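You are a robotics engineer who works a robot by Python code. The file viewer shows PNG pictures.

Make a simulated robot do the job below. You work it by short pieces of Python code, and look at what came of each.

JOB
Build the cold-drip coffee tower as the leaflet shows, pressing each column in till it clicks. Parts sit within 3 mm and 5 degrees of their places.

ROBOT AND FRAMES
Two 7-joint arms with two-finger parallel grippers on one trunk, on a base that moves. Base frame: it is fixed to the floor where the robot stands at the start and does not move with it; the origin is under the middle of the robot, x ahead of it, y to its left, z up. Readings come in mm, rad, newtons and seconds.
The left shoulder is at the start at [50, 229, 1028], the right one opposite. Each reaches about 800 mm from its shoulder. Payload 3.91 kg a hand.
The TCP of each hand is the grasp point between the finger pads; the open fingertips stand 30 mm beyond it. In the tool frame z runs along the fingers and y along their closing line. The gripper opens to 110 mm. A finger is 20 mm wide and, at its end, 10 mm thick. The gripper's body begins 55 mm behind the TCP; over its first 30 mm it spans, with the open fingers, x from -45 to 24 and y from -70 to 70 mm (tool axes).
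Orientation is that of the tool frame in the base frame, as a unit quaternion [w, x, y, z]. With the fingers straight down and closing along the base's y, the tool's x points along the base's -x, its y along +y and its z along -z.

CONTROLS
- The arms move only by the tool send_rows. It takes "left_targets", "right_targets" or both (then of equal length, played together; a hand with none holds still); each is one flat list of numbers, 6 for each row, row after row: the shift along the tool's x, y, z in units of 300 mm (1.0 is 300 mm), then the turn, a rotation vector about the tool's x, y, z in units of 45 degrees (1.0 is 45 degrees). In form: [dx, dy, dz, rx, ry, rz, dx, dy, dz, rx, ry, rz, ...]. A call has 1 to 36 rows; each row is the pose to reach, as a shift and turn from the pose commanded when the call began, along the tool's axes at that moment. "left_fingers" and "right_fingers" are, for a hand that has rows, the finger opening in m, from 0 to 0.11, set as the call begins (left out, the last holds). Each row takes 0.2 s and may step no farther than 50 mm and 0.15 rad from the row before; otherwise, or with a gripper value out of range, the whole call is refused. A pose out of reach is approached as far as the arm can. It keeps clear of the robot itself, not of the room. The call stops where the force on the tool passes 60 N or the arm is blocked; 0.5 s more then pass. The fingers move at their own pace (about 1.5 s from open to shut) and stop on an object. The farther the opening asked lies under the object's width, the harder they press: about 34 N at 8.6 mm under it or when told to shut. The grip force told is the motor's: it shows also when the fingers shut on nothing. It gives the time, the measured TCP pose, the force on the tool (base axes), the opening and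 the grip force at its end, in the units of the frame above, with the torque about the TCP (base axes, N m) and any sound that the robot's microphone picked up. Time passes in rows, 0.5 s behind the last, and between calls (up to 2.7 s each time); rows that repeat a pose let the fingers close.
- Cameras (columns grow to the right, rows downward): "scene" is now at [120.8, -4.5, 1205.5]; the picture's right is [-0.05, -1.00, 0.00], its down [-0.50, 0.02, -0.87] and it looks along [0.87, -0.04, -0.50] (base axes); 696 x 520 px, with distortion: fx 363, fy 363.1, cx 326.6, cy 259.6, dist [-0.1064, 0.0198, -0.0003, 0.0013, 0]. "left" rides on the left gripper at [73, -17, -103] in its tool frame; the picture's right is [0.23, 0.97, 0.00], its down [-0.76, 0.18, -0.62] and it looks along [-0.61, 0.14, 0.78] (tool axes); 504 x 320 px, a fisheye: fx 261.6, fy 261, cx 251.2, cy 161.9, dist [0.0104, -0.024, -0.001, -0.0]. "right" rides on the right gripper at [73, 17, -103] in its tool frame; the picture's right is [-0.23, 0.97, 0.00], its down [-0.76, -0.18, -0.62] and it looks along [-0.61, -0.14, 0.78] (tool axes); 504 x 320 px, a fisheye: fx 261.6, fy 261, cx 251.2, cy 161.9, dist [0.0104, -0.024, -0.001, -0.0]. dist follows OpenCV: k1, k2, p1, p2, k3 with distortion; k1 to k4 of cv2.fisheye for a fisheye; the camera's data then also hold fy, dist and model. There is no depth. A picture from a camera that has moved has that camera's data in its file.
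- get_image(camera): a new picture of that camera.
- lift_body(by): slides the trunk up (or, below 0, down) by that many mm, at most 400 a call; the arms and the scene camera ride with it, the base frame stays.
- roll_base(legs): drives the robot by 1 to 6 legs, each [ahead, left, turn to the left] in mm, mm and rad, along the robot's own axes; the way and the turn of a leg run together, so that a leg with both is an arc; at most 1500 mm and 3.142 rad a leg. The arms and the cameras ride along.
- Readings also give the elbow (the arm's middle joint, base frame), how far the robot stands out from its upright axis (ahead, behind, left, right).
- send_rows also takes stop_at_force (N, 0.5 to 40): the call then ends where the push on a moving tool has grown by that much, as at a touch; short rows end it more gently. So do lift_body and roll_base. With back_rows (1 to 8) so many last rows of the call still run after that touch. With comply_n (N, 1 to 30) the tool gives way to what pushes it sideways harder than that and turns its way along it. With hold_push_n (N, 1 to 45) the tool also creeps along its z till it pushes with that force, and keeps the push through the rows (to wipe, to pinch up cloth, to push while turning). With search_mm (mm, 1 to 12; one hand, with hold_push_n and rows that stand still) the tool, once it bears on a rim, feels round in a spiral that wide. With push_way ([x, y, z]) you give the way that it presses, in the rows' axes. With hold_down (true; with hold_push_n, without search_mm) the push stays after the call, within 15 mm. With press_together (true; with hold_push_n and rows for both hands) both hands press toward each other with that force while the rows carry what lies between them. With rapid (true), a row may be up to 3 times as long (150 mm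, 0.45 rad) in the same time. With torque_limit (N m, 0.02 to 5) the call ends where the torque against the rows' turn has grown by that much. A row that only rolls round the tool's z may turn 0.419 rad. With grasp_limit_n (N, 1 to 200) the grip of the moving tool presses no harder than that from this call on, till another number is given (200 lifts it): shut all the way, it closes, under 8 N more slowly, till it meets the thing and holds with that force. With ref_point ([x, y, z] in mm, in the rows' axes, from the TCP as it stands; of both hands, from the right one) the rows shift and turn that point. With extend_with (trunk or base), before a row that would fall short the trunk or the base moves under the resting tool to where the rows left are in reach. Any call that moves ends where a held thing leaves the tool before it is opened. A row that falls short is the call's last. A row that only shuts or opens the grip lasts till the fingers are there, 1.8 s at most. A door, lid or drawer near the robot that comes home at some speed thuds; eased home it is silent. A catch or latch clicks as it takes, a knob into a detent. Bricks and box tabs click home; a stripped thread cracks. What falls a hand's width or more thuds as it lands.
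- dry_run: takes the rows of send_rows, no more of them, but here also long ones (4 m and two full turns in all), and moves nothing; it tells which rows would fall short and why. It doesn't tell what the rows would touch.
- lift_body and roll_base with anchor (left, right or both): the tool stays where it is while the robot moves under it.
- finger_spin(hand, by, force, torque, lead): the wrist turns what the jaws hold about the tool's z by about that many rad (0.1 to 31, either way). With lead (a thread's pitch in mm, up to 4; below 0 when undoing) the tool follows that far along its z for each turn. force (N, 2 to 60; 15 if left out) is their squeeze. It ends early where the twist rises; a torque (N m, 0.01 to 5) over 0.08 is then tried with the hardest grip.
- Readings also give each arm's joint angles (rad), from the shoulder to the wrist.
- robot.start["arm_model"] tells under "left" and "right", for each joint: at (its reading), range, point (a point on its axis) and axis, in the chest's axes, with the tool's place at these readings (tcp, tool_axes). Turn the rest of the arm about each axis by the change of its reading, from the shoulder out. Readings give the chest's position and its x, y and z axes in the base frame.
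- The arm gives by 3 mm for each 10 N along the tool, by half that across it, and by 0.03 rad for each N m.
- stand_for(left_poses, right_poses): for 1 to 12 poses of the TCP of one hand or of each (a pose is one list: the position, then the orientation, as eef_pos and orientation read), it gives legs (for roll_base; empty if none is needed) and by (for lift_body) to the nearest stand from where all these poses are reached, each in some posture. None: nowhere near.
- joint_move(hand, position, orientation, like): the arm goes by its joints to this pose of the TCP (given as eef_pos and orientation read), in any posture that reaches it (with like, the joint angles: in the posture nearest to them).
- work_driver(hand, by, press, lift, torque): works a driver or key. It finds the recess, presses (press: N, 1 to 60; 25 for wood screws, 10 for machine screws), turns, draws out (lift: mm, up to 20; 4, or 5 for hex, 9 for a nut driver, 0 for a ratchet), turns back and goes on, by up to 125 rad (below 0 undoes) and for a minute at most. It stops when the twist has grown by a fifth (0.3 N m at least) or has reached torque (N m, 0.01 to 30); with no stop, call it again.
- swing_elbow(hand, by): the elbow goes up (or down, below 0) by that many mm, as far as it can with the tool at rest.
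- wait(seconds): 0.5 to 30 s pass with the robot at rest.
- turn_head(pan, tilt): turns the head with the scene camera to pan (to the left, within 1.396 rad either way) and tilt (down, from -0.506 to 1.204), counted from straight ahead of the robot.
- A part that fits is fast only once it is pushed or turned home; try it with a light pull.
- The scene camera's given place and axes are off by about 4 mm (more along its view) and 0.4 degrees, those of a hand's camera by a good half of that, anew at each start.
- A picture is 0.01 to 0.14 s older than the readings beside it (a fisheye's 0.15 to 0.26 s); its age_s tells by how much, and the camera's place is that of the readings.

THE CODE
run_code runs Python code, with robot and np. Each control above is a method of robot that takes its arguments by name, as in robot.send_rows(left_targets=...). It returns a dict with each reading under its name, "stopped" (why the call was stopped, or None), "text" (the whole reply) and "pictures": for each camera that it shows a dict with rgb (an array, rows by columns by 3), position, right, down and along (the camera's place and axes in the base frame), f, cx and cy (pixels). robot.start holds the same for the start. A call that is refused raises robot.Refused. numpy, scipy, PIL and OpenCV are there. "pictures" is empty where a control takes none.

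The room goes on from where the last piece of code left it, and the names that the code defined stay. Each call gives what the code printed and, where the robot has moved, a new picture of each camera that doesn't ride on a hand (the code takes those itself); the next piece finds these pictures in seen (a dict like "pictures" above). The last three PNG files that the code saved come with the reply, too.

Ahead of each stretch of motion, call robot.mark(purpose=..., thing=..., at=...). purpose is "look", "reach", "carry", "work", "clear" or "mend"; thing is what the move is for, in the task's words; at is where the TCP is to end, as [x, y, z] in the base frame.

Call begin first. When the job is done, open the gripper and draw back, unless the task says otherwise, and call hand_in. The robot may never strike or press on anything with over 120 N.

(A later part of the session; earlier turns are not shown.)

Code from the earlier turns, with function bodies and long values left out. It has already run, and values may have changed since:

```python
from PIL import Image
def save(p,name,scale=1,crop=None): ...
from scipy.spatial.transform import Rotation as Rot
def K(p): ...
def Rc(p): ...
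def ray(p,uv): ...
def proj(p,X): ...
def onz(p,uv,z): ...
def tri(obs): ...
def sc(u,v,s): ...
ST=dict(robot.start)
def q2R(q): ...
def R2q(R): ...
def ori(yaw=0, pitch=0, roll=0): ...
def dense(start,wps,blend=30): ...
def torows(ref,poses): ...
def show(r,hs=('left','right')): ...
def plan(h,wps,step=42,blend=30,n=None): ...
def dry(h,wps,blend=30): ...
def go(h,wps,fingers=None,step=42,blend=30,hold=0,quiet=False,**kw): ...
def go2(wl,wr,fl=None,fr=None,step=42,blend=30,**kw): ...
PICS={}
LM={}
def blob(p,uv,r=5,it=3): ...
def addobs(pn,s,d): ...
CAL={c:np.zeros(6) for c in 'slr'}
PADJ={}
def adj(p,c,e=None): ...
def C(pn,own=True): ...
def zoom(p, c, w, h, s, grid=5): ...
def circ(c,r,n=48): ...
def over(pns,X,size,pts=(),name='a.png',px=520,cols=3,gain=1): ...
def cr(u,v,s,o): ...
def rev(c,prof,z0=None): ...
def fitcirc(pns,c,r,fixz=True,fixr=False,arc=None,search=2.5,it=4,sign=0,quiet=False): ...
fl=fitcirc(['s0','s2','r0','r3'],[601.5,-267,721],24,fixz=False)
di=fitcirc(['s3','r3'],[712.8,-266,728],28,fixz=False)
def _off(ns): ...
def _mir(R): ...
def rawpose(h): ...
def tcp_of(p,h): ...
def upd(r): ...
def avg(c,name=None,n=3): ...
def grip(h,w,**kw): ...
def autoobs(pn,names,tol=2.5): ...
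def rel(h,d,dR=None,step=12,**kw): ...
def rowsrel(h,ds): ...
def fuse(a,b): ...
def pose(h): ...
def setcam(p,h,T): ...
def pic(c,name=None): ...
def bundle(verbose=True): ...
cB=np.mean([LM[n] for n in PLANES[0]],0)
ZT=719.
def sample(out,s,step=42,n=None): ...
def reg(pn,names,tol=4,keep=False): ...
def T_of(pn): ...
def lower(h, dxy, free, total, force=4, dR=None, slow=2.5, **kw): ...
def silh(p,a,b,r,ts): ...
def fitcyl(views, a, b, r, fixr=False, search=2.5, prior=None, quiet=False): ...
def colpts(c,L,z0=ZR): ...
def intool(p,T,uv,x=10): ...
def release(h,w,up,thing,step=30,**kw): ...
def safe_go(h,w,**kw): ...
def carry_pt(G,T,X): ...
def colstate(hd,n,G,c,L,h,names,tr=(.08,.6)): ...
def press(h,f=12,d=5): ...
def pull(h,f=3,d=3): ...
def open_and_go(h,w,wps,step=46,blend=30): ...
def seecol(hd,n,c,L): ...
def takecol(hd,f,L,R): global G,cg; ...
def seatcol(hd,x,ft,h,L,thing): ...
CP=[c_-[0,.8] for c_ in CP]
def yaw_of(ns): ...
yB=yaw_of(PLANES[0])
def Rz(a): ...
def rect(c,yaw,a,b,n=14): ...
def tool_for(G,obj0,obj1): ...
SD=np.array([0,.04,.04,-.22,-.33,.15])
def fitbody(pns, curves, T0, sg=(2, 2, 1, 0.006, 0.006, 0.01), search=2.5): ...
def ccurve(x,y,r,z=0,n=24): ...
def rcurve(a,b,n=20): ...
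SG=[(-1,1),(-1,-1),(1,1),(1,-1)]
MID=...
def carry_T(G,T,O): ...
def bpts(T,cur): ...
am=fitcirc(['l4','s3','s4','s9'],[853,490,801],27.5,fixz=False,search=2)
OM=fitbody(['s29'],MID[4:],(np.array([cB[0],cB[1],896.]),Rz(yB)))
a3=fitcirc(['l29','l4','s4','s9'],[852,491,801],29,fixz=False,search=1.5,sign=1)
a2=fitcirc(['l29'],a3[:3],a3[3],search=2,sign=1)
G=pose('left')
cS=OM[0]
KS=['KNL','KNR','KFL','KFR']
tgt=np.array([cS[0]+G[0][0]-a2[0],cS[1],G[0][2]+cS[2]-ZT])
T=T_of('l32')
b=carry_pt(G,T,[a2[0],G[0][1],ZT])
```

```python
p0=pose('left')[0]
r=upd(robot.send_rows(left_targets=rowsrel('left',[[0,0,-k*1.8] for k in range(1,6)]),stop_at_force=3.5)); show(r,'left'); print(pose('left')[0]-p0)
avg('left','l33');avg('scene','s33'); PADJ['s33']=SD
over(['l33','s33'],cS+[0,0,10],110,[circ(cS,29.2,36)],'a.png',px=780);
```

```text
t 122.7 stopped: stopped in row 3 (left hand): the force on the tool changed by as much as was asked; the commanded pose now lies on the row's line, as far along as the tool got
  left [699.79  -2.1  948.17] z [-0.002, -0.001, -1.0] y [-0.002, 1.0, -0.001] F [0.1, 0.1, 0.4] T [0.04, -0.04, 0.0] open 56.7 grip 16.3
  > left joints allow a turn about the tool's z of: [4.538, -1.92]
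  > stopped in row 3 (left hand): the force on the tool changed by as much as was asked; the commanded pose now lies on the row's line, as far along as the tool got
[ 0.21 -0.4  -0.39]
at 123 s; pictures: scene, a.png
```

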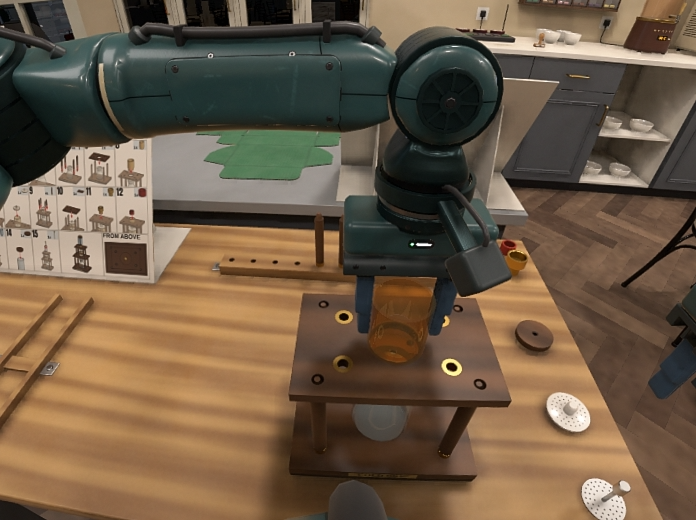

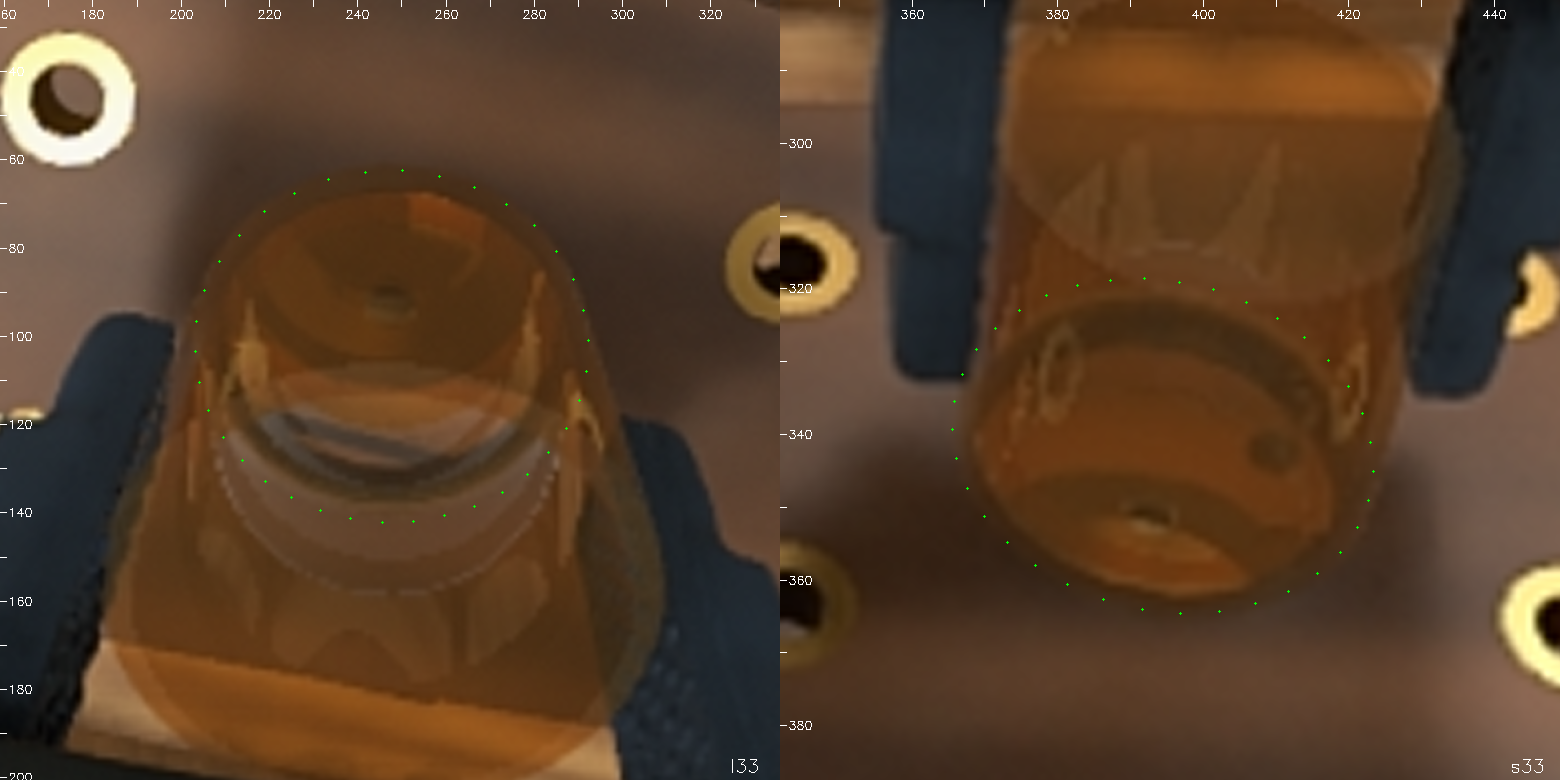

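```python
fl=fitcirc(['s0','s2','r3','s9'],fl[:3],25.2,fixz=False,sign=-1)
di=fitcirc(['s3','r3','r4','s9','s4'],di[:3],29.7,fixz=False,sign=-1)
RS=ori(0,15); c=CP[4]
wr=[([fl[0],fl[1],880],ori()),([fl[0],fl[1],812],ori())]
dry('right',wr+[([fl[0],fl[1],784],ori()),([fl[0],fl[1],1050],ori()),([700,0,1050],ori()),([700,0,960],ori())])
release('left',72,60,'amber grounds cup')
wl=[([c[0]-40,c[1]-10,1000],RS),([c[0]-2.6,c[1],930],RS),([c[0]-2.6,c[1],895],RS)]
dry('left',wl)
```

```text
circle [ 602.64 -266.09  721.99   25.17] med 0.11
circle [ 715.41 -266.52  727.79   29.62] med 0.11
22 rows; right hand would fall short: row 4, 5, 6, 7, 16, 17, 18, 19, 20, 21, 22 (row 4: joint 4 at its end (1 is at the shoulder); short by 40.0 mm and 0.0 rad; no clear posture reaches the last pose from here; it does with the base 100.0 mm ahead and 0.0 to the left; with extend_with the robot looks for a place from which the rows are in reach)
t 124.7 stopped: None
  left [ 698.75   -1.33 1008.41] z [-0.001, -0.0, -1.0] y [-0.003, 1.0, -0.0] F [-1.0, 0.1, -0.8] T [0.04, -0.02, -0.02] open 71.4 grip 0.1
  > left joints allow a turn about the tool's z of: [4.538, -1.92]
13 rows; every row is in reach
at 125 s; pictures: scene
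```

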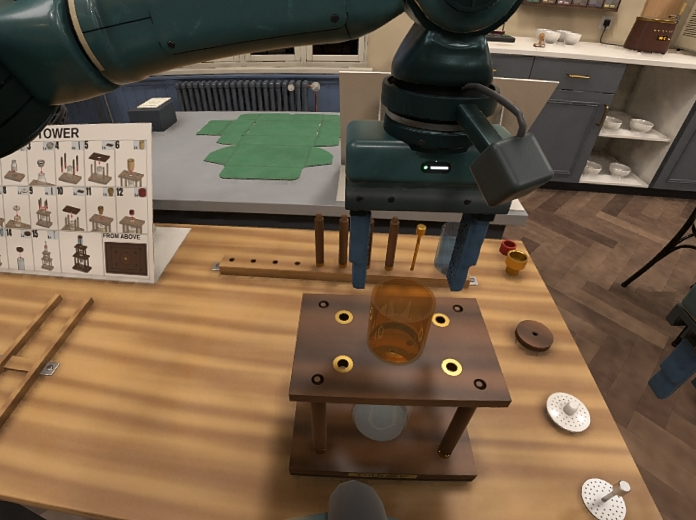

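```python
AM=robot.start['arm_model']
def fk(h,q):
    m=AM[h]; R=np.eye(3); t=np.zeros(3); pts=[]
    for i in range(7):
        pts.append(R@np.array(m['point'][i])+t)
        Ri=Rot.from_rotvec(np.array(m['axis'][i])/np.linalg.norm(m['axis'][i])*(q[i]-m['at'][i])).as_matrix(); pi=np.array(m['point'][i])
        t=t+R@(pi-Ri@pi); R=R@Ri
    return R@np.array(m['tcp'])+t,Rot.from_matrix(R@np.array(m['tool_axes']).T),np.array(pts)
for hh in('left','right'):
    a=fk(hh,ST[hh+'_joint angles']); print(ST[hh+'_joint angles'],a[0]+ST['chest position'],pose(hh)[0],ST[hh+'_elbow'])
q=list(ST['right_joint angles'])
for e in(.035,.2,.4,.6,1,2,2.3,2.45,2.513):
    q[3]=e; a=fk('right',q); print(e,np.linalg.norm(a[2][5]-a[2][1]))
print(ST['chest position'],ST['trunk travel left (down, up)'])
```

```text
[1.99, 0.12, -1.461, 1.649, 2.002, -1.688, 1.578] [ 698.32   -1.87 1007.91] [ 698.75   -1.33 1008.41] [681.8, 295.1, 1153.9]
[1.478, 1.522, -1.225, 2.276, -1.412, 1.766, -2.375] [ 659.47 -299.33  901.13] [ 659.87 -300.46  900.74] [434.4, -490.4, 1026.7]
0.035 610.533402994579
0.2 610.8758777892047
0.4 605.7233342795945
0.6 594.5202723844258
1 554.4701316730096
2 363.3210427143077
2.3 285.8252311543088
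2.45 244.56749052144067
2.513 226.81945132319086
[349.9, 48.8, 1026.3] [-246.0, 257.0]
at 125 s; pictures: none, as the robot has not moved
```

```python
robot.mark(purpose='reach',thing='filter',at=[fl[0],fl[1],784])
r=upd(robot.lift_body(by=110,anchor='both')); show(r); print(ST['chest position'])
RS=ori(0,18); c=CP[4]
wl=[([c[0]-40,c[1]-10,1000],RS),([c[0]-3,c[1],930],RS),([c[0]-3,c[1],895],RS)]
wr=[([fl[0]+8,fl[1]-4,835],ori()),([fl[0],fl[1],812],ori())]
a=dry('left',wl+[([c[0]-3,c[1],840],RS)]); b=dry('right',wr+[([fl[0],fl[1],784],ori())])
dry('left',wl+[([CP[5][0]-3,CP[5][1],840],RS)])
if 'every row is in reach' in a['text'] and 'every row is in reach' in b['text']:
    go2(wl,wr,fl=28,fr=30,step=44)
    avg('left','l34');avg('right','r34');avg('scene','s34'); reg('s34',KS,2)
    save(PICS['r34'],'r.png',2.5)
```

```text
t 126.9 stopped: None
  left [ 698.81   -0.94 1007.3 ] z [-0.001, -0.001, -1.0] y [-0.002, 1.0, -0.001] F [0.2, -0.2, -0.4] T [0.0, 0.0, -0.01] open 71.4 grip 0.1
  right [ 659.9  -299.44  899.94] z [-0.0, -0.005, -1.0] y [-0.001, 1.0, -0.005] F [0.2, 0.4, 0.5] T [0.05, 0.0, 0.0] open 40.0 grip 0.1
[349.8, 49.6, 1134.5]
15 rows; every row is in reach
7 rows; every row is in reach
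15 rows; every row is in reach
t 129.7 stopped: None
  left [999.17  96.21 896.9 ] z [0.313, 0.005, -0.95] y [-0.001, 1.0, 0.005] F [-0.6, -0.8, -0.2] T [-0.04, 0.01, 0.01] open 27.6 grip 0.2
  right [ 603.31 -265.94  812.14] z [0.001, 0.004, -1.0] y [-0.001, 1.0, 0.004] F [0.6, -0.1, -0.2] T [0.0, -0.01, 0.0] open 30.3 grip 0.1
  > left joints allow a turn about the tool's z of: [3.84, -2.094]
  > right joints allow a turn about the tool's z of: [5.061, -0.698]
reg s34 [ 0.09 -0.02 -0.04 -0.05 -0.18  0.07] {'KNL': 0.1, 'KNR': 0.22, 'KFL': 0.02, 'KFR': 0.15}
at 130 s; pictures: scene, r.png
```

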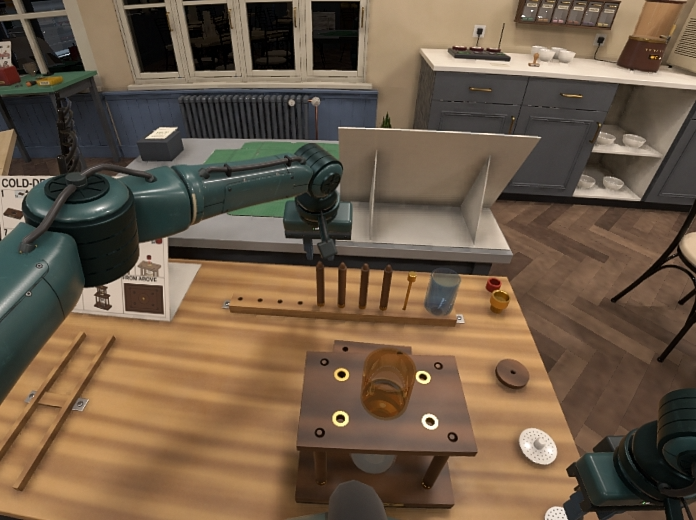

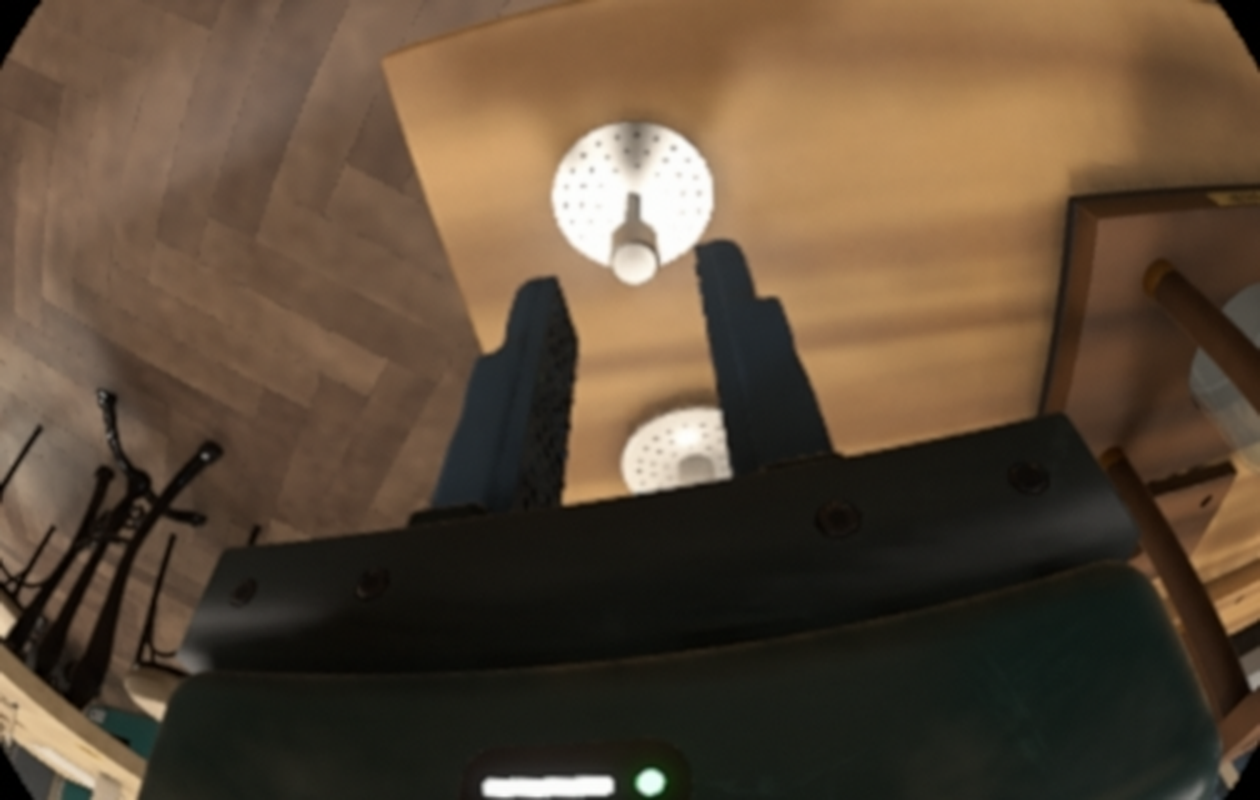

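```python
p=C('r34');T=T_of('r34')
for uv in [(554,278),(522,283),(480,358),(698,246),(735,242),(778,299),(434,505),(831,452)]: print(uv,intool(p,T,sc(*uv,2.5)))
f1=fitcirc(['r34'],fl[:3],25.2,search=3,sign=-1)
k1=fitcirc(['r34','s9'],[fl[0],fl[1],769],6,fixz=False,search=2.5,sign=-1)
over(['r34','s9'],[fl[0],fl[1],745],90,[circ(f1,f1[3]),circ([f1[0],f1[1],769],6,16),circ([f1[0],f1[1],755],6,16)],'a.png')
cu=fitcirc(['s34'],[cS[0],cS[1],956],29.2,fixr=True,search=2)
over(['s34'],[cS[0],cS[1],930],110,[circ(cu,29.2),circ(cu,26.3)],'b.png',px=700);
```

```text
(554, 278) [ 10.   -15.29  25.55]
(522, 283) [ 10.   -23.13  26.82]
(480, 358) [ 10.   -27.7   -1.93]
(698, 246) [10.   17.54 26.28]
(735, 242) [10.   25.61 24.73]
(778, 299) [10.   29.9  -2.24]
(434, 505) [ 10.   -27.98 -40.55]
(831, 452) [ 10.    29.68 -43.14]
circle [ 602.69 -264.76  721.99   25.22] med 0.11
circle [ 601.7  -264.54  770.93    5.42] med 0.1
circle [700.02  -2.22 956.    29.2 ] med 0.19
at 130 s; pictures: a.png, b.png
```

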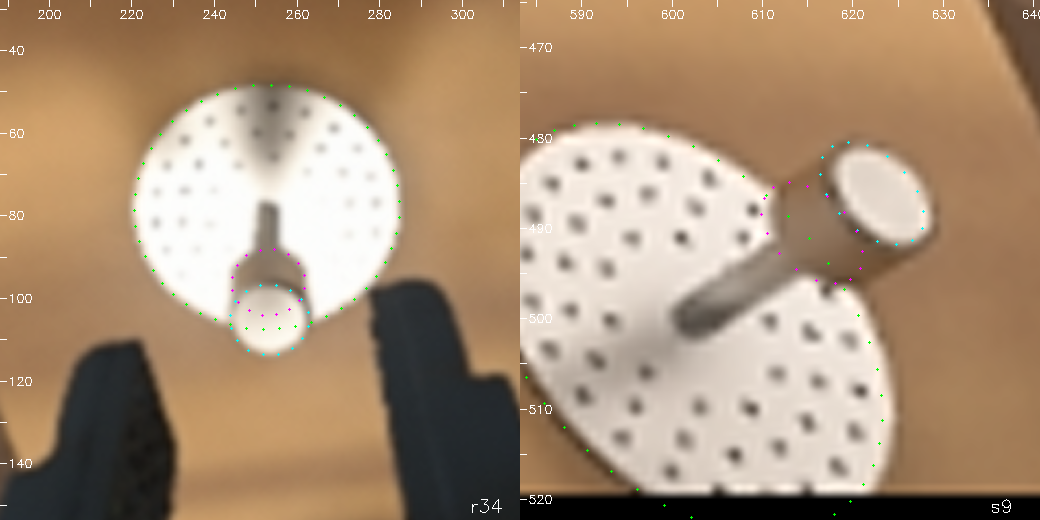

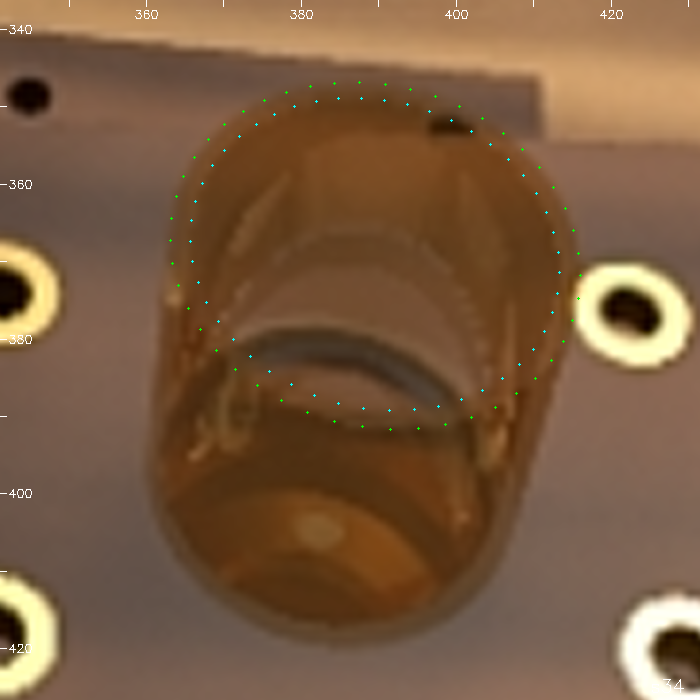

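```python
CAL['r']=CAL['r']+np.r_[-1.45*np.array([.97,-.18,-.14]),0,3.5,0]
f1=fitcirc(['r34'],fl[:3],25.2,search=3,sign=-1)
go('right',[([f1[0],f1[1],786],ori())],step=14)
grip('right',0,grasp_limit_n=20)
assert 8<ST['right_opening']<14
G=pose('right'); avg('right','r35'); f2=fitcirc(['r35'],f1[:3],25.2,search=3,sign=-1,arc=(70,290))
cu=np.array([699.7,-1.9,956.])
tgt=cu+G[0]-[f2[0],f2[1],ZT]
robot.mark(purpose='carry',thing='filter',at=(tgt-[0,0,57]).tolist())
safe_go('right',[(G[0]+[0,0,45],ori()),([680,-235,tgt[2]+25],ori()),(tgt+[0,0,40],ori()),(tgt+[0,0,9],ori())],blend=[20,60,16],step=44)
avg('right','r36');avg('scene','s36'); reg('r36',KS); reg('s36',KS,2); T=T_of('r36'); print(T[0],tgt)
b=carry_pt(G,T,f2[:3]); print(b)
f3=fitcirc(['r36'],b,25.2,search=2,sign=-1,fixr=True,arc=(70,290)); f4=fitcirc(['s36'],b,25.2,search=2,sign=-1,fixr=True)
over(['r36','s36'],cu,110,[circ(f3,25.2),circ(cu,29.2)],'a.png',px=780);
```

```text
circle [ 602.84 -265.52  721.99   25.22] med 0.1
t 131.1 stopped: None
  right [ 601.97 -264.68  787.69] z [-0.0, -0.003, -1.0] y [-0.002, 1.0, -0.003] F [-0.5, -0.5, -1.1] T [-0.02, 0.02, -0.01] open 30.3 grip 0.1
  > right joints allow a turn about the tool's z of: [5.061, -0.873]
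t 132.3 stopped: None
  right [ 601.97 -264.62  787.64] z [-0.0, -0.002, -1.0] y [-0.002, 1.0, -0.002] F [0.2, -1.1, 0.1] T [-0.02, -0.03, 0.01] open 11.8 grip 19.0
  > right joints allow a turn about the tool's z of: [5.061, -0.873]
circle [ 603.14 -265.22  721.99   25.5 ] med 0.11
t 135.8 stopped: None
  right [ 698.79   -1.92 1033.72] z [-0.001, -0.002, -1.0] y [0.0, 1.0, -0.002] F [0.0, 0.2, -0.6] T [0.03, 0.01, 0.0] open 11.9 grip 19.6
  > right joints allow a turn about the tool's z of: [5.411, -1.396]
reg r36 [ 0.05 -0.02 -0.47 -0.4   0.41  0.14] {'KNL': 0.32, 'KNR': 0.11, 'KFL': 0.75, 'KFR': 0.21}
reg s36 [ 0.09 -0.04 -0.05 -0.16 -0.19  0.08] {'KNL': 0.11, 'KNR': 0.17, 'KFL': 0.1, 'KFR': 0.13}
[ 698.8    -1.98 1033.22] [ 698.53   -1.3  1024.64]
[699.94  -2.55 967.57]
circle [699.57  -2.42 967.57  25.2 ] med 0.19
circle [699.8   -3.14 967.57  25.2 ] med 0.2
at 136 s; pictures: scene, a.png
```

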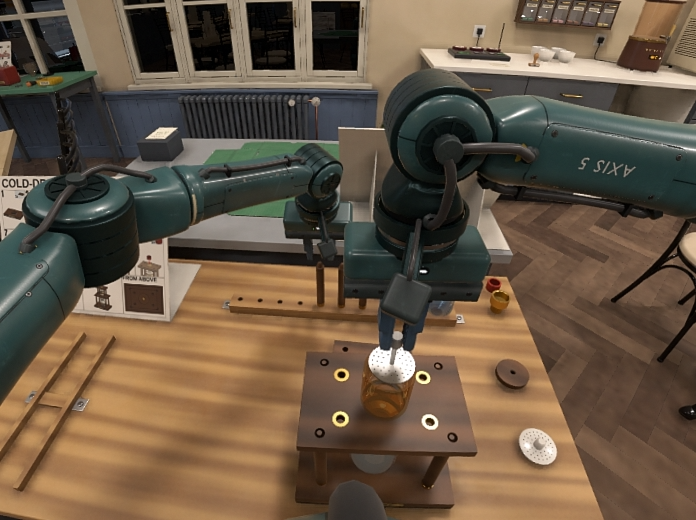

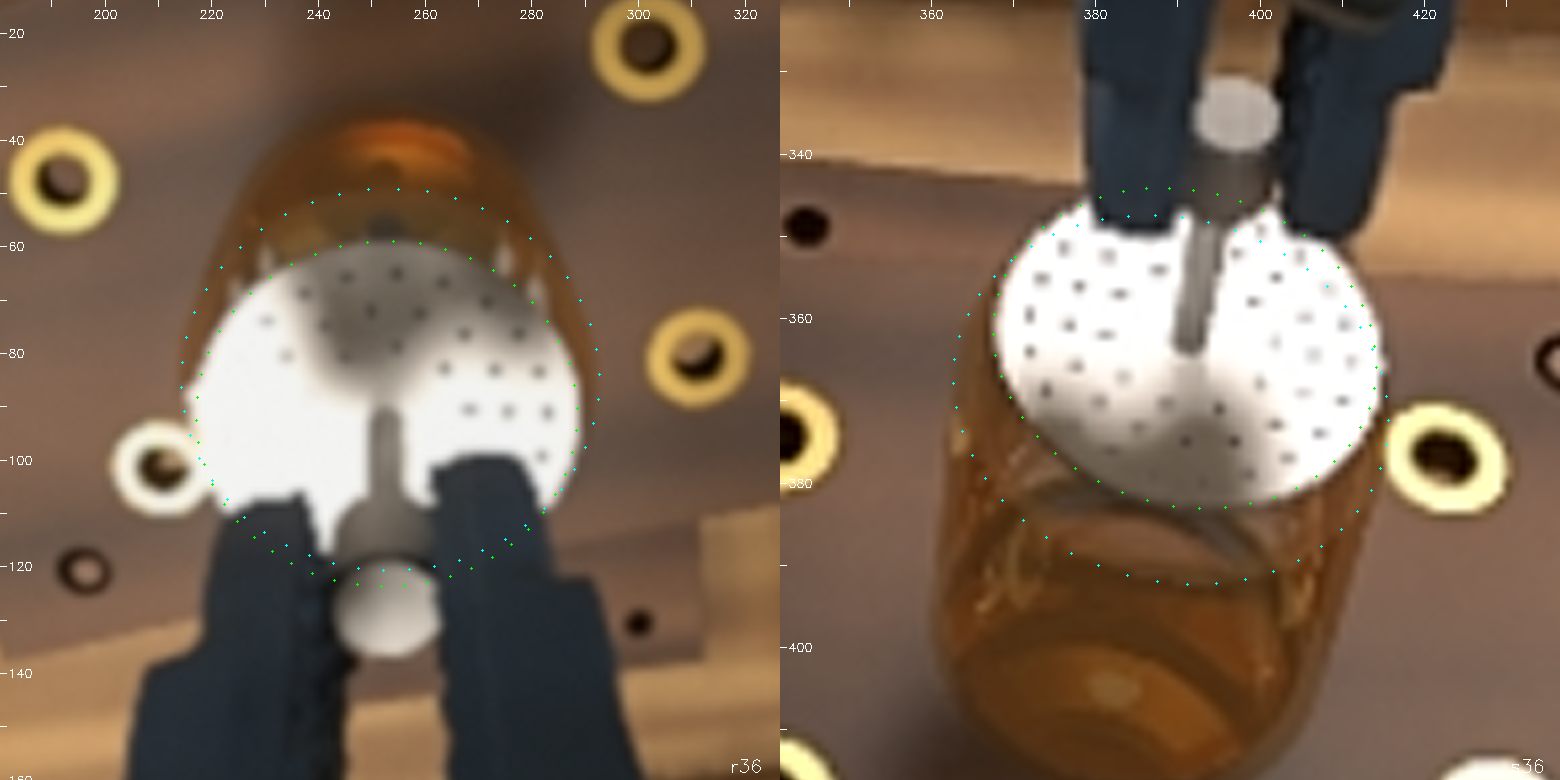

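```python
r=lower('right',[0.1,0.8],5,73,2.5,slow=3.5)
avg('right','r37');avg('scene','s37'); reg('r37',KS); reg('s37',KS,2); T=T_of('r37')
b=carry_pt(G,T,f2[:3]); print(b)
over(['r37','s37'],cu-[0,0,25],120,[circ(b,25.2),circ(cu,29.2)],'a.png',px=780);
```

```text
t 140.7 stopped: stopped in row 22 (right hand): the force on the tool changed by as much as was asked; the commanded pose now lies on the row's line, as far along as the tool got
  right [698.18  -1.41 966.64] z [0.001, -0.002, -1.0] y [-0.001, 1.0, -0.002] F [-0.3, 0.1, 1.2] T [-0.01, -0.01, 0.0] open 11.9 grip 19.6
  > right joints allow a turn about the tool's z of: [4.538, -1.396]
  > stopped in row 22 (right hand): the force on the tool changed by as much as was asked; the commanded pose now lies on the row's line, as far along as the tool got
  moved [ -0.61   0.52 -67.08]
reg r37 [ 0.3  -0.3  -0.7  -0.59  0.26 -3.1 ] {'KNL': 0.47, 'KNR': 0.17, 'KFL': 0.7, 'KFR': 0.45}
reg s37 [ 0.06 -0.    0.04  0.13 -0.32 -0.3 ] {'KNL': 0.3, 'KNR': 0.13, 'KFL': 0.03, 'KFR': 0.06}
[699.66  -2.63 900.28]
at 141 s; pictures: scene, a.png
```

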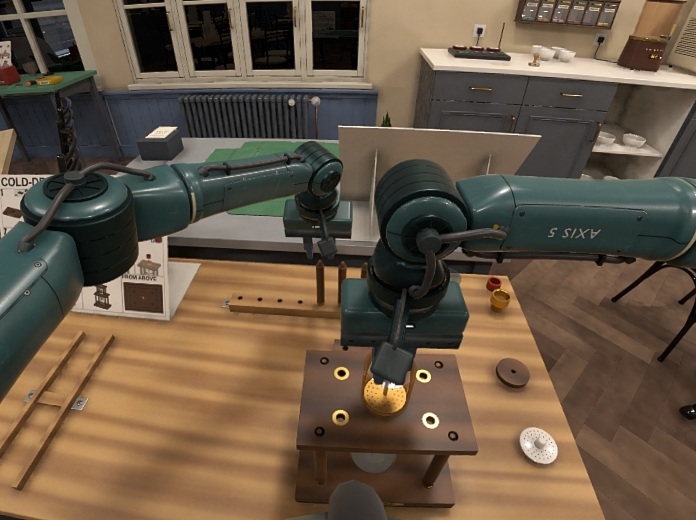

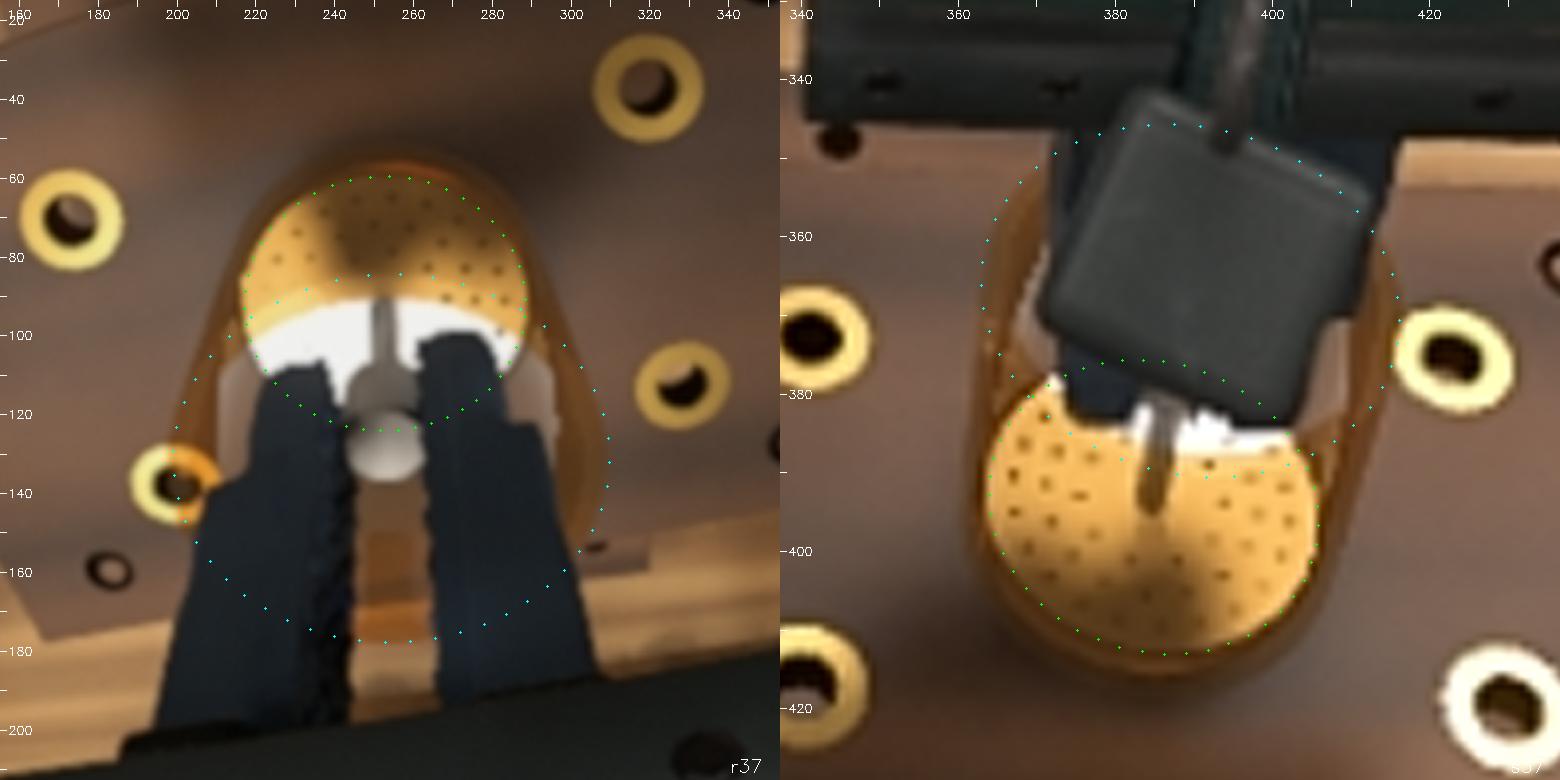

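```python
release('right',20,52,'filter',step=24)
robot.mark(purpose='reach',thing='white spreader disc',at=[di[0],di[1],761])
safe_go('right',[([di[0],di[1],1015],ori()),([di[0],di[1],786],ori())],fingers=30,blend=90,step=46)
avg('right','r38');avg('scene','s38'); reg('s38',KS,2)
d1=fitcirc(['r38'],di[:3],29.6,search=4,sign=-1,arc=(60,300))
f5=fitcirc(['s38'],[699.7,-2,900.5],25.2,search=2,sign=-1,fixr=True)
a=over(['r38','s38'],di[:3],90,[circ(d1,d1[3]),circ([d1[0],d1[1],742],7,16),circ([d1[0],d1[1],729],7,16)],None,px=600)
b=over(['s38'],cu-[0,0,25],120,[circ(f5,25.2),circ(cu,29.2),circ([f5[0],f5[1],947.5],6,16)],None,px=600)
Image.fromarray(np.hstack([a,b])).save('a.png')
```

```text
t 142.6 stopped: None
  right [ 699.21   -0.91 1020.41] z [0.001, -0.002, -1.0] y [-0.0, 1.0, -0.002] F [-0.1, 1.1, 0.8] T [-0.02, -0.03, -0.05] open 19.8 grip 0.1
  > right joints allow a turn about the tool's z of: [5.411, -1.396]
t 145.7 stopped: None
  right [ 715.06 -265.88  783.22] z [0.0, -0.002, -1.0] y [-0.001, 1.0, -0.002] F [-0.6, -0.6, 0.1] T [0.01, 0.0, 0.01] open 30.0 grip 0.0
  > right joints allow a turn about the tool's z of: [5.236, -0.698]
reg s38 [ 0.07 -0.03 -0.   -0.06 -0.24 -0.14] {'KNL': 0.1, 'KNR': 0.0, 'KFL': 0.03, 'KFR': 0.09}
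circle [ 716.26 -267.55  727.79   29.51] med 0.1
circle [699.78  -2.27 900.5   25.2 ] med 0.1
at 146 s; pictures: scene, a.png
```

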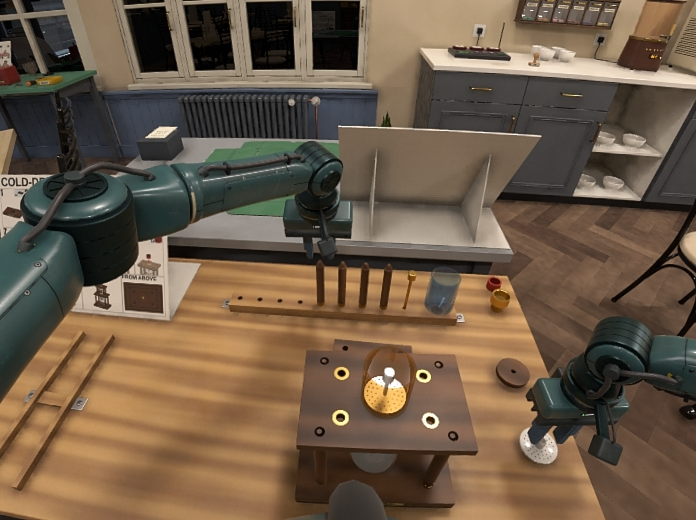

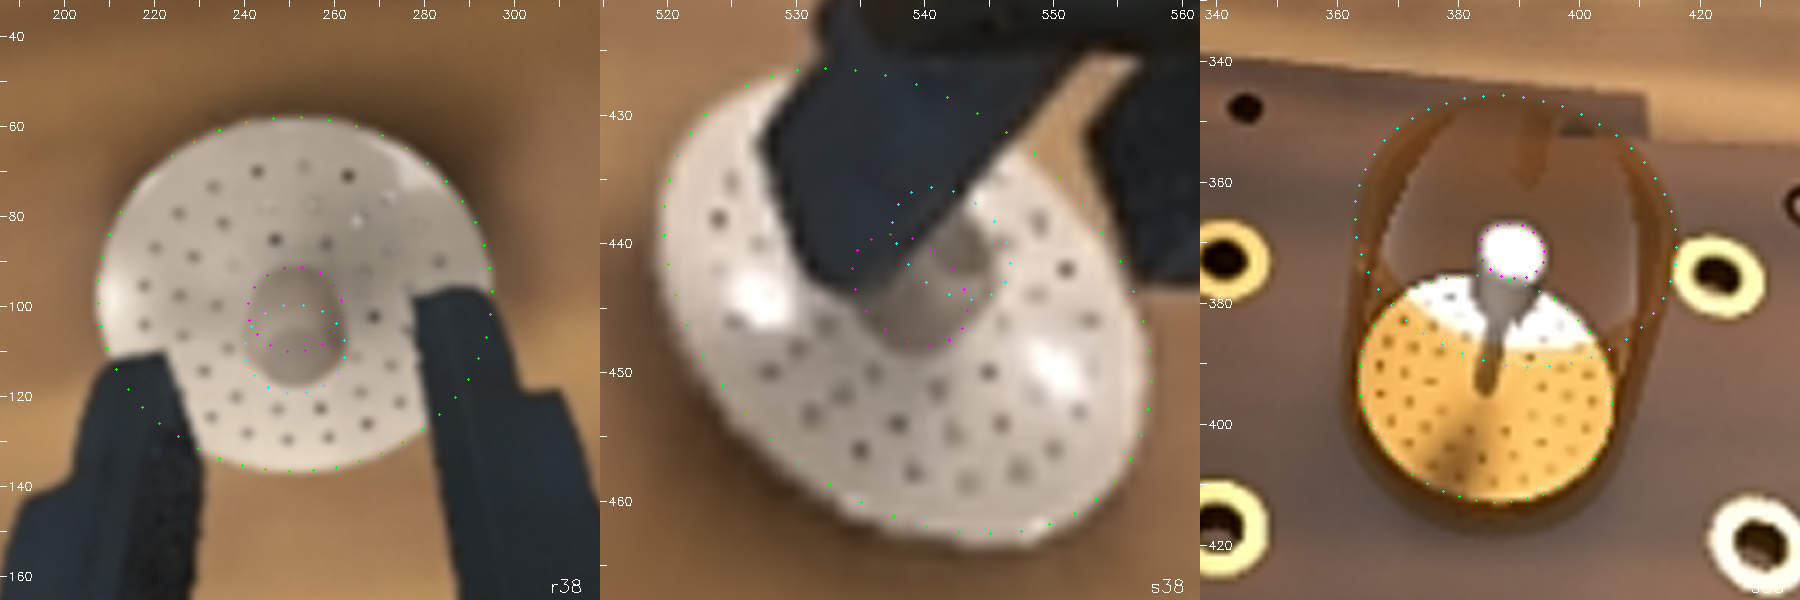

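```python
p=pose('right')[0]
lower('right',d1[:2]-p[:2],13,p[2]-760.5,4,slow=4)
grip('right',0,grasp_limit_n=20)
assert 9<ST['right_opening']<16
G=pose('right'); avg('right','r39'); d2=fitcirc(['r39'],d1[:3],29.6,search=3,sign=-1,arc=(80,280),fixr=True)
tgt=cu+G[0]-[d2[0],d2[1],ZT]
robot.mark(purpose='carry',thing='white spreader disc',at=(tgt-[0,0,5]).tolist())
safe_go('right',[([G[0][0],G[0][1],tgt[2]+40],ori()),(tgt+[0,0,40],ori()),(tgt+[0,0,8],ori())],blend=[100,16],step=44)
avg('right','r40');avg('scene','s40'); reg('r40',KS[:2]); reg('s40',KS,2); T=T_of('r40'); print(T[0],tgt)
b=carry_pt(G,T,d2[:3]); print(b)
f3=fitcirc(['r40'],b,29.6,search=2,sign=-1,fixr=True,arc=(80,280)); f4=fitcirc(['s40'],b,29.6,search=2,sign=-1,fixr=True)
over(['r40','s40'],cu,110,[circ(f3,29.6),circ(cu,29.2)],'a.png',px=780);
```

```text
t 147.2 stopped: None
  right [ 715.78 -267.83  761.7 ] z [0.0, -0.003, -1.0] y [0.0, 1.0, -0.003] F [0.3, 0.8, -0.7] T [-0.02, 0.02, 0.04] open 30.0 grip 0.0
  > right joints allow a turn about the tool's z of: [5.236, -0.698]
  moved [  0.72  -1.96 -21.52]
t 148.4 stopped: None
  right [ 716.06 -267.5   762.17] z [0.001, 0.002, -1.0] y [-0.001, 1.0, 0.002] F [-0.3, 0.8, 0.2] T [0.02, -0.04, -0.03] open 14.0 grip 18.8
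  > right joints allow a turn about the tool's z of: [5.236, -0.698]
circle [ 716.79 -268.02  727.79   29.6 ] med 0.19
t 151.9 stopped: None
  right [ 700.38   -1.21 1007.32] z [-0.0, 0.002, -1.0] y [-0.001, 1.0, 0.002] F [0.0, 0.1, -0.7] T [-0.04, 0.01, -0.02] open 14.0 grip 18.9
  > right joints allow a turn about the tool's z of: [5.236, -1.396]
reg r40 [-0.77 -0.71  2.08 -0.5   0.45 -2.11] {'KNL': 0.26, 'KNR': 0.43}
reg s40 [ 0.07 -0.03 -0.   -0.05 -0.26 -0.04] {'KNL': 0.06, 'KNR': 0.05, 'KFL': 0.03, 'KFR': 0.11}
[ 699.53   -2.12 1009.38] [698.97  -1.38 999.17]
[700.23  -2.68 975.  ]
circle [700.67  -2.71 975.    29.6 ] med 0.3
circle [698.9   -2.11 975.    29.6 ] med 0.19
at 152 s; pictures: scene, a.png
```

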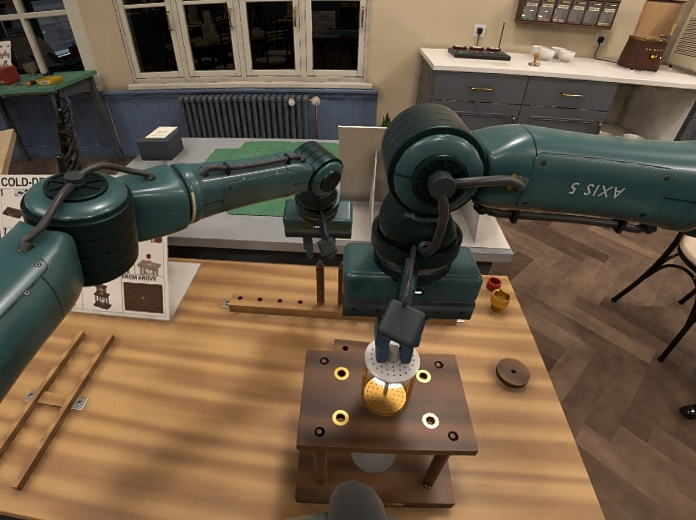

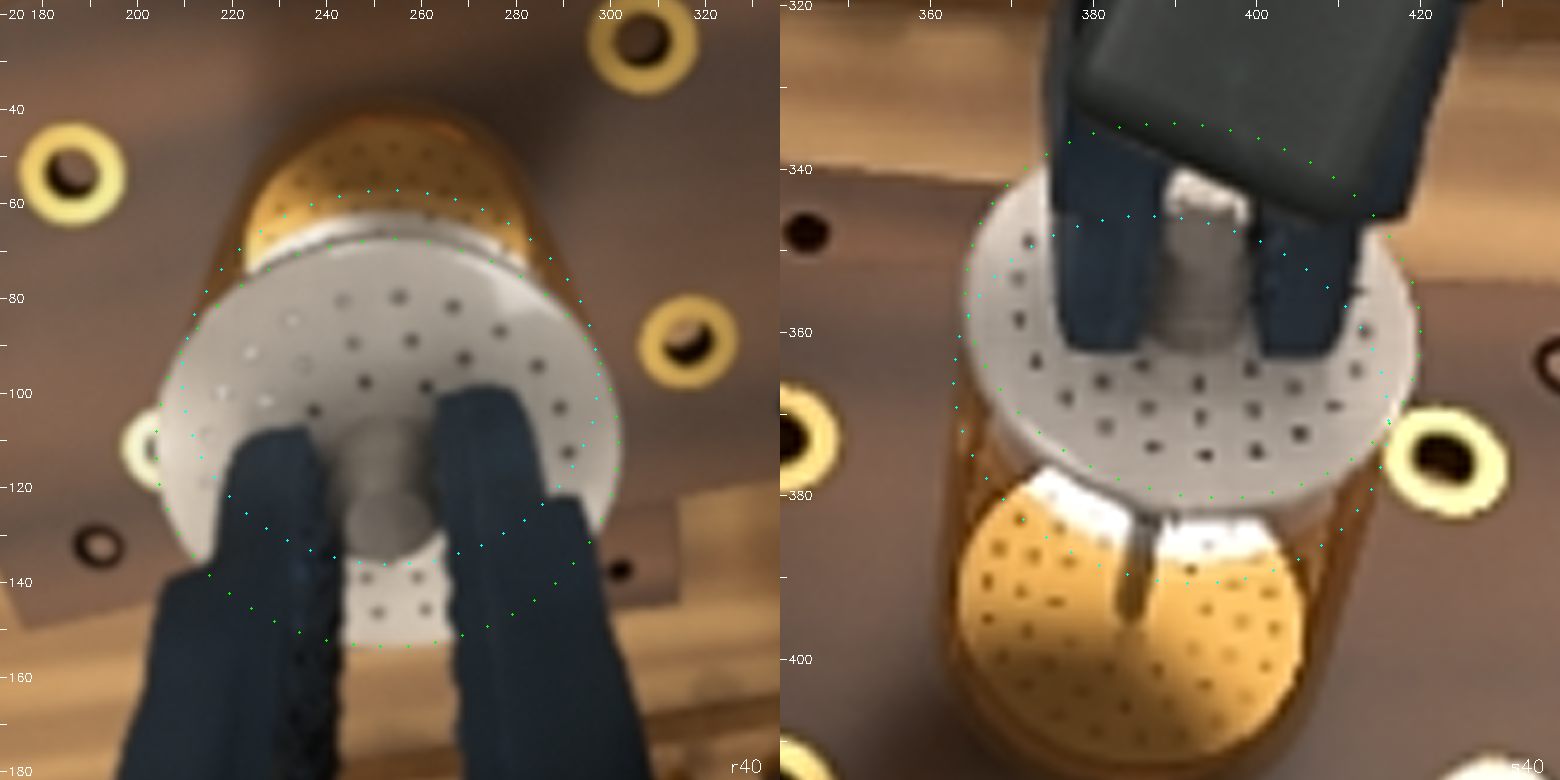

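```python
r=lower('right',[-0.1,0.2],6,19,2.5)
avg('right','r41');avg('scene','s41'); reg('r41',KS[:2]); reg('s41',KS,2); T=T_of('r41')
b=carry_pt(G,T,d2[:3]); print(b)
f4=fitcirc(['s41'],b,29.6,search=2,sign=-1,fixr=True)
over(['r41','s41'],cu,110,[circ(b,29.6),circ(cu,29.2)],'a.png',px=780);
```

```text
t 153.7 stopped: stopped in row 7 (right hand): the force on the tool changed by as much as was asked; the commanded pose now lies on the row's line, as far along as the tool got
  right [700.    -2.58 994.64] z [-0.0, 0.003, -1.0] y [-0.001, 1.0, 0.003] F [0.5, -0.3, -0.3] T [0.04, 0.02, 0.01] open 14.0 grip 18.7
  > right joints allow a turn about the tool's z of: [5.236, -1.396]
  > stopped in row 7 (right hand): the force on the tool changed by as much as was asked; the commanded pose now lies on the row's line, as far along as the tool got
  moved [ -0.38  -1.37 -12.69]
reg r41 [-0.83  0.04 -0.51  0.31  0.74 -1.25] {'KNL': 0.15, 'KNR': 0.23}
reg s41 [ 0.07 -0.02 -0.   -0.05 -0.25 -0.01] {'KNL': 0.09, 'KNR': 0.04, 'KFL': 0.02, 'KFR': 0.1}
[699.74  -3.09 959.68]
circle [700.22  -3.18 959.68  29.6 ] med 0.1
at 154 s; pictures: scene, a.png
```

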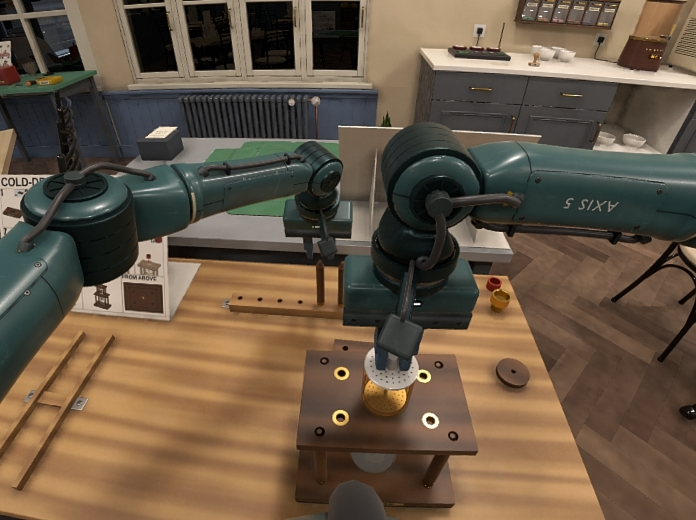

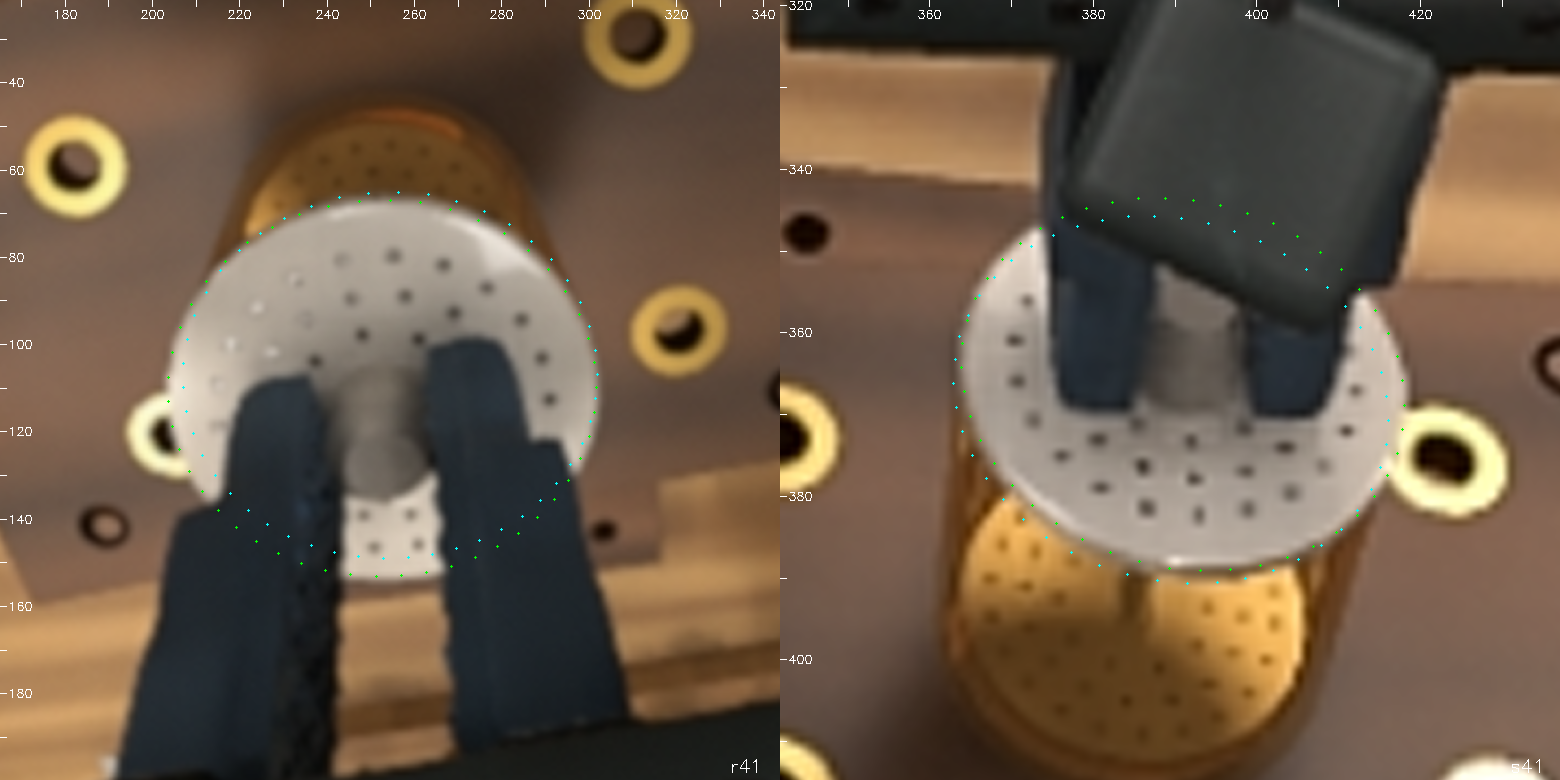

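```python
p,R=pose('right')
robot.mark(purpose='clear',thing='white spreader disc',at=[900,-230,1000])
open_and_go('right',28,[(p+[0,0,50],ori()),([740,-140,1040],ori(0,6)),([900,-230,1000],RS)],blend=[22,50])
c=CP[4]; f=seecol('left','42',c,102); reg('s42',KS,2)
f6=fitcirc(['s42'],[700,-2.5,960],29.6,search=2,sign=-1,fixr=True)
over(['s42'],cu-[0,0,20],130,[circ(f6,29.6)],'a.png',px=600)
h=LM['KNL']
dry('left',[([f[0]-3,f[1],841],RS),([f[0]-3,f[1],920],RS),([820,140,1036],RS),([h[0]-3,h[1]+70,1036],RS),([h[0]-3,h[1],1036],RS),([h[0]-3,h[1],996],RS)]);
```

```text
t 157.3 stopped: None
  right [ 899.46 -230.51  999.85] z [0.309, -0.001, -0.951] y [0.005, 1.0, 0.0] F [-0.6, 0.2, -0.6] T [0.01, 0.0, 0.0] open 27.9 grip 0.1
  > right joints allow a turn about the tool's z of: [5.411, -0.524]
circle [999.82  96.76 843.     7.9 ] med 0.04
reg s42 [ 0.05 -0.06 -0.01 -0.18 -0.17 -0.12] {'KNL': 0.07, 'KNR': 0.06, 'KFL': 0.07, 'KFR': 0.15}
circle [700.43  -3.05 960.    29.6 ] med 0.1
17 rows; every row is in reach
at 157 s; pictures: scene, b.png, a.png
```

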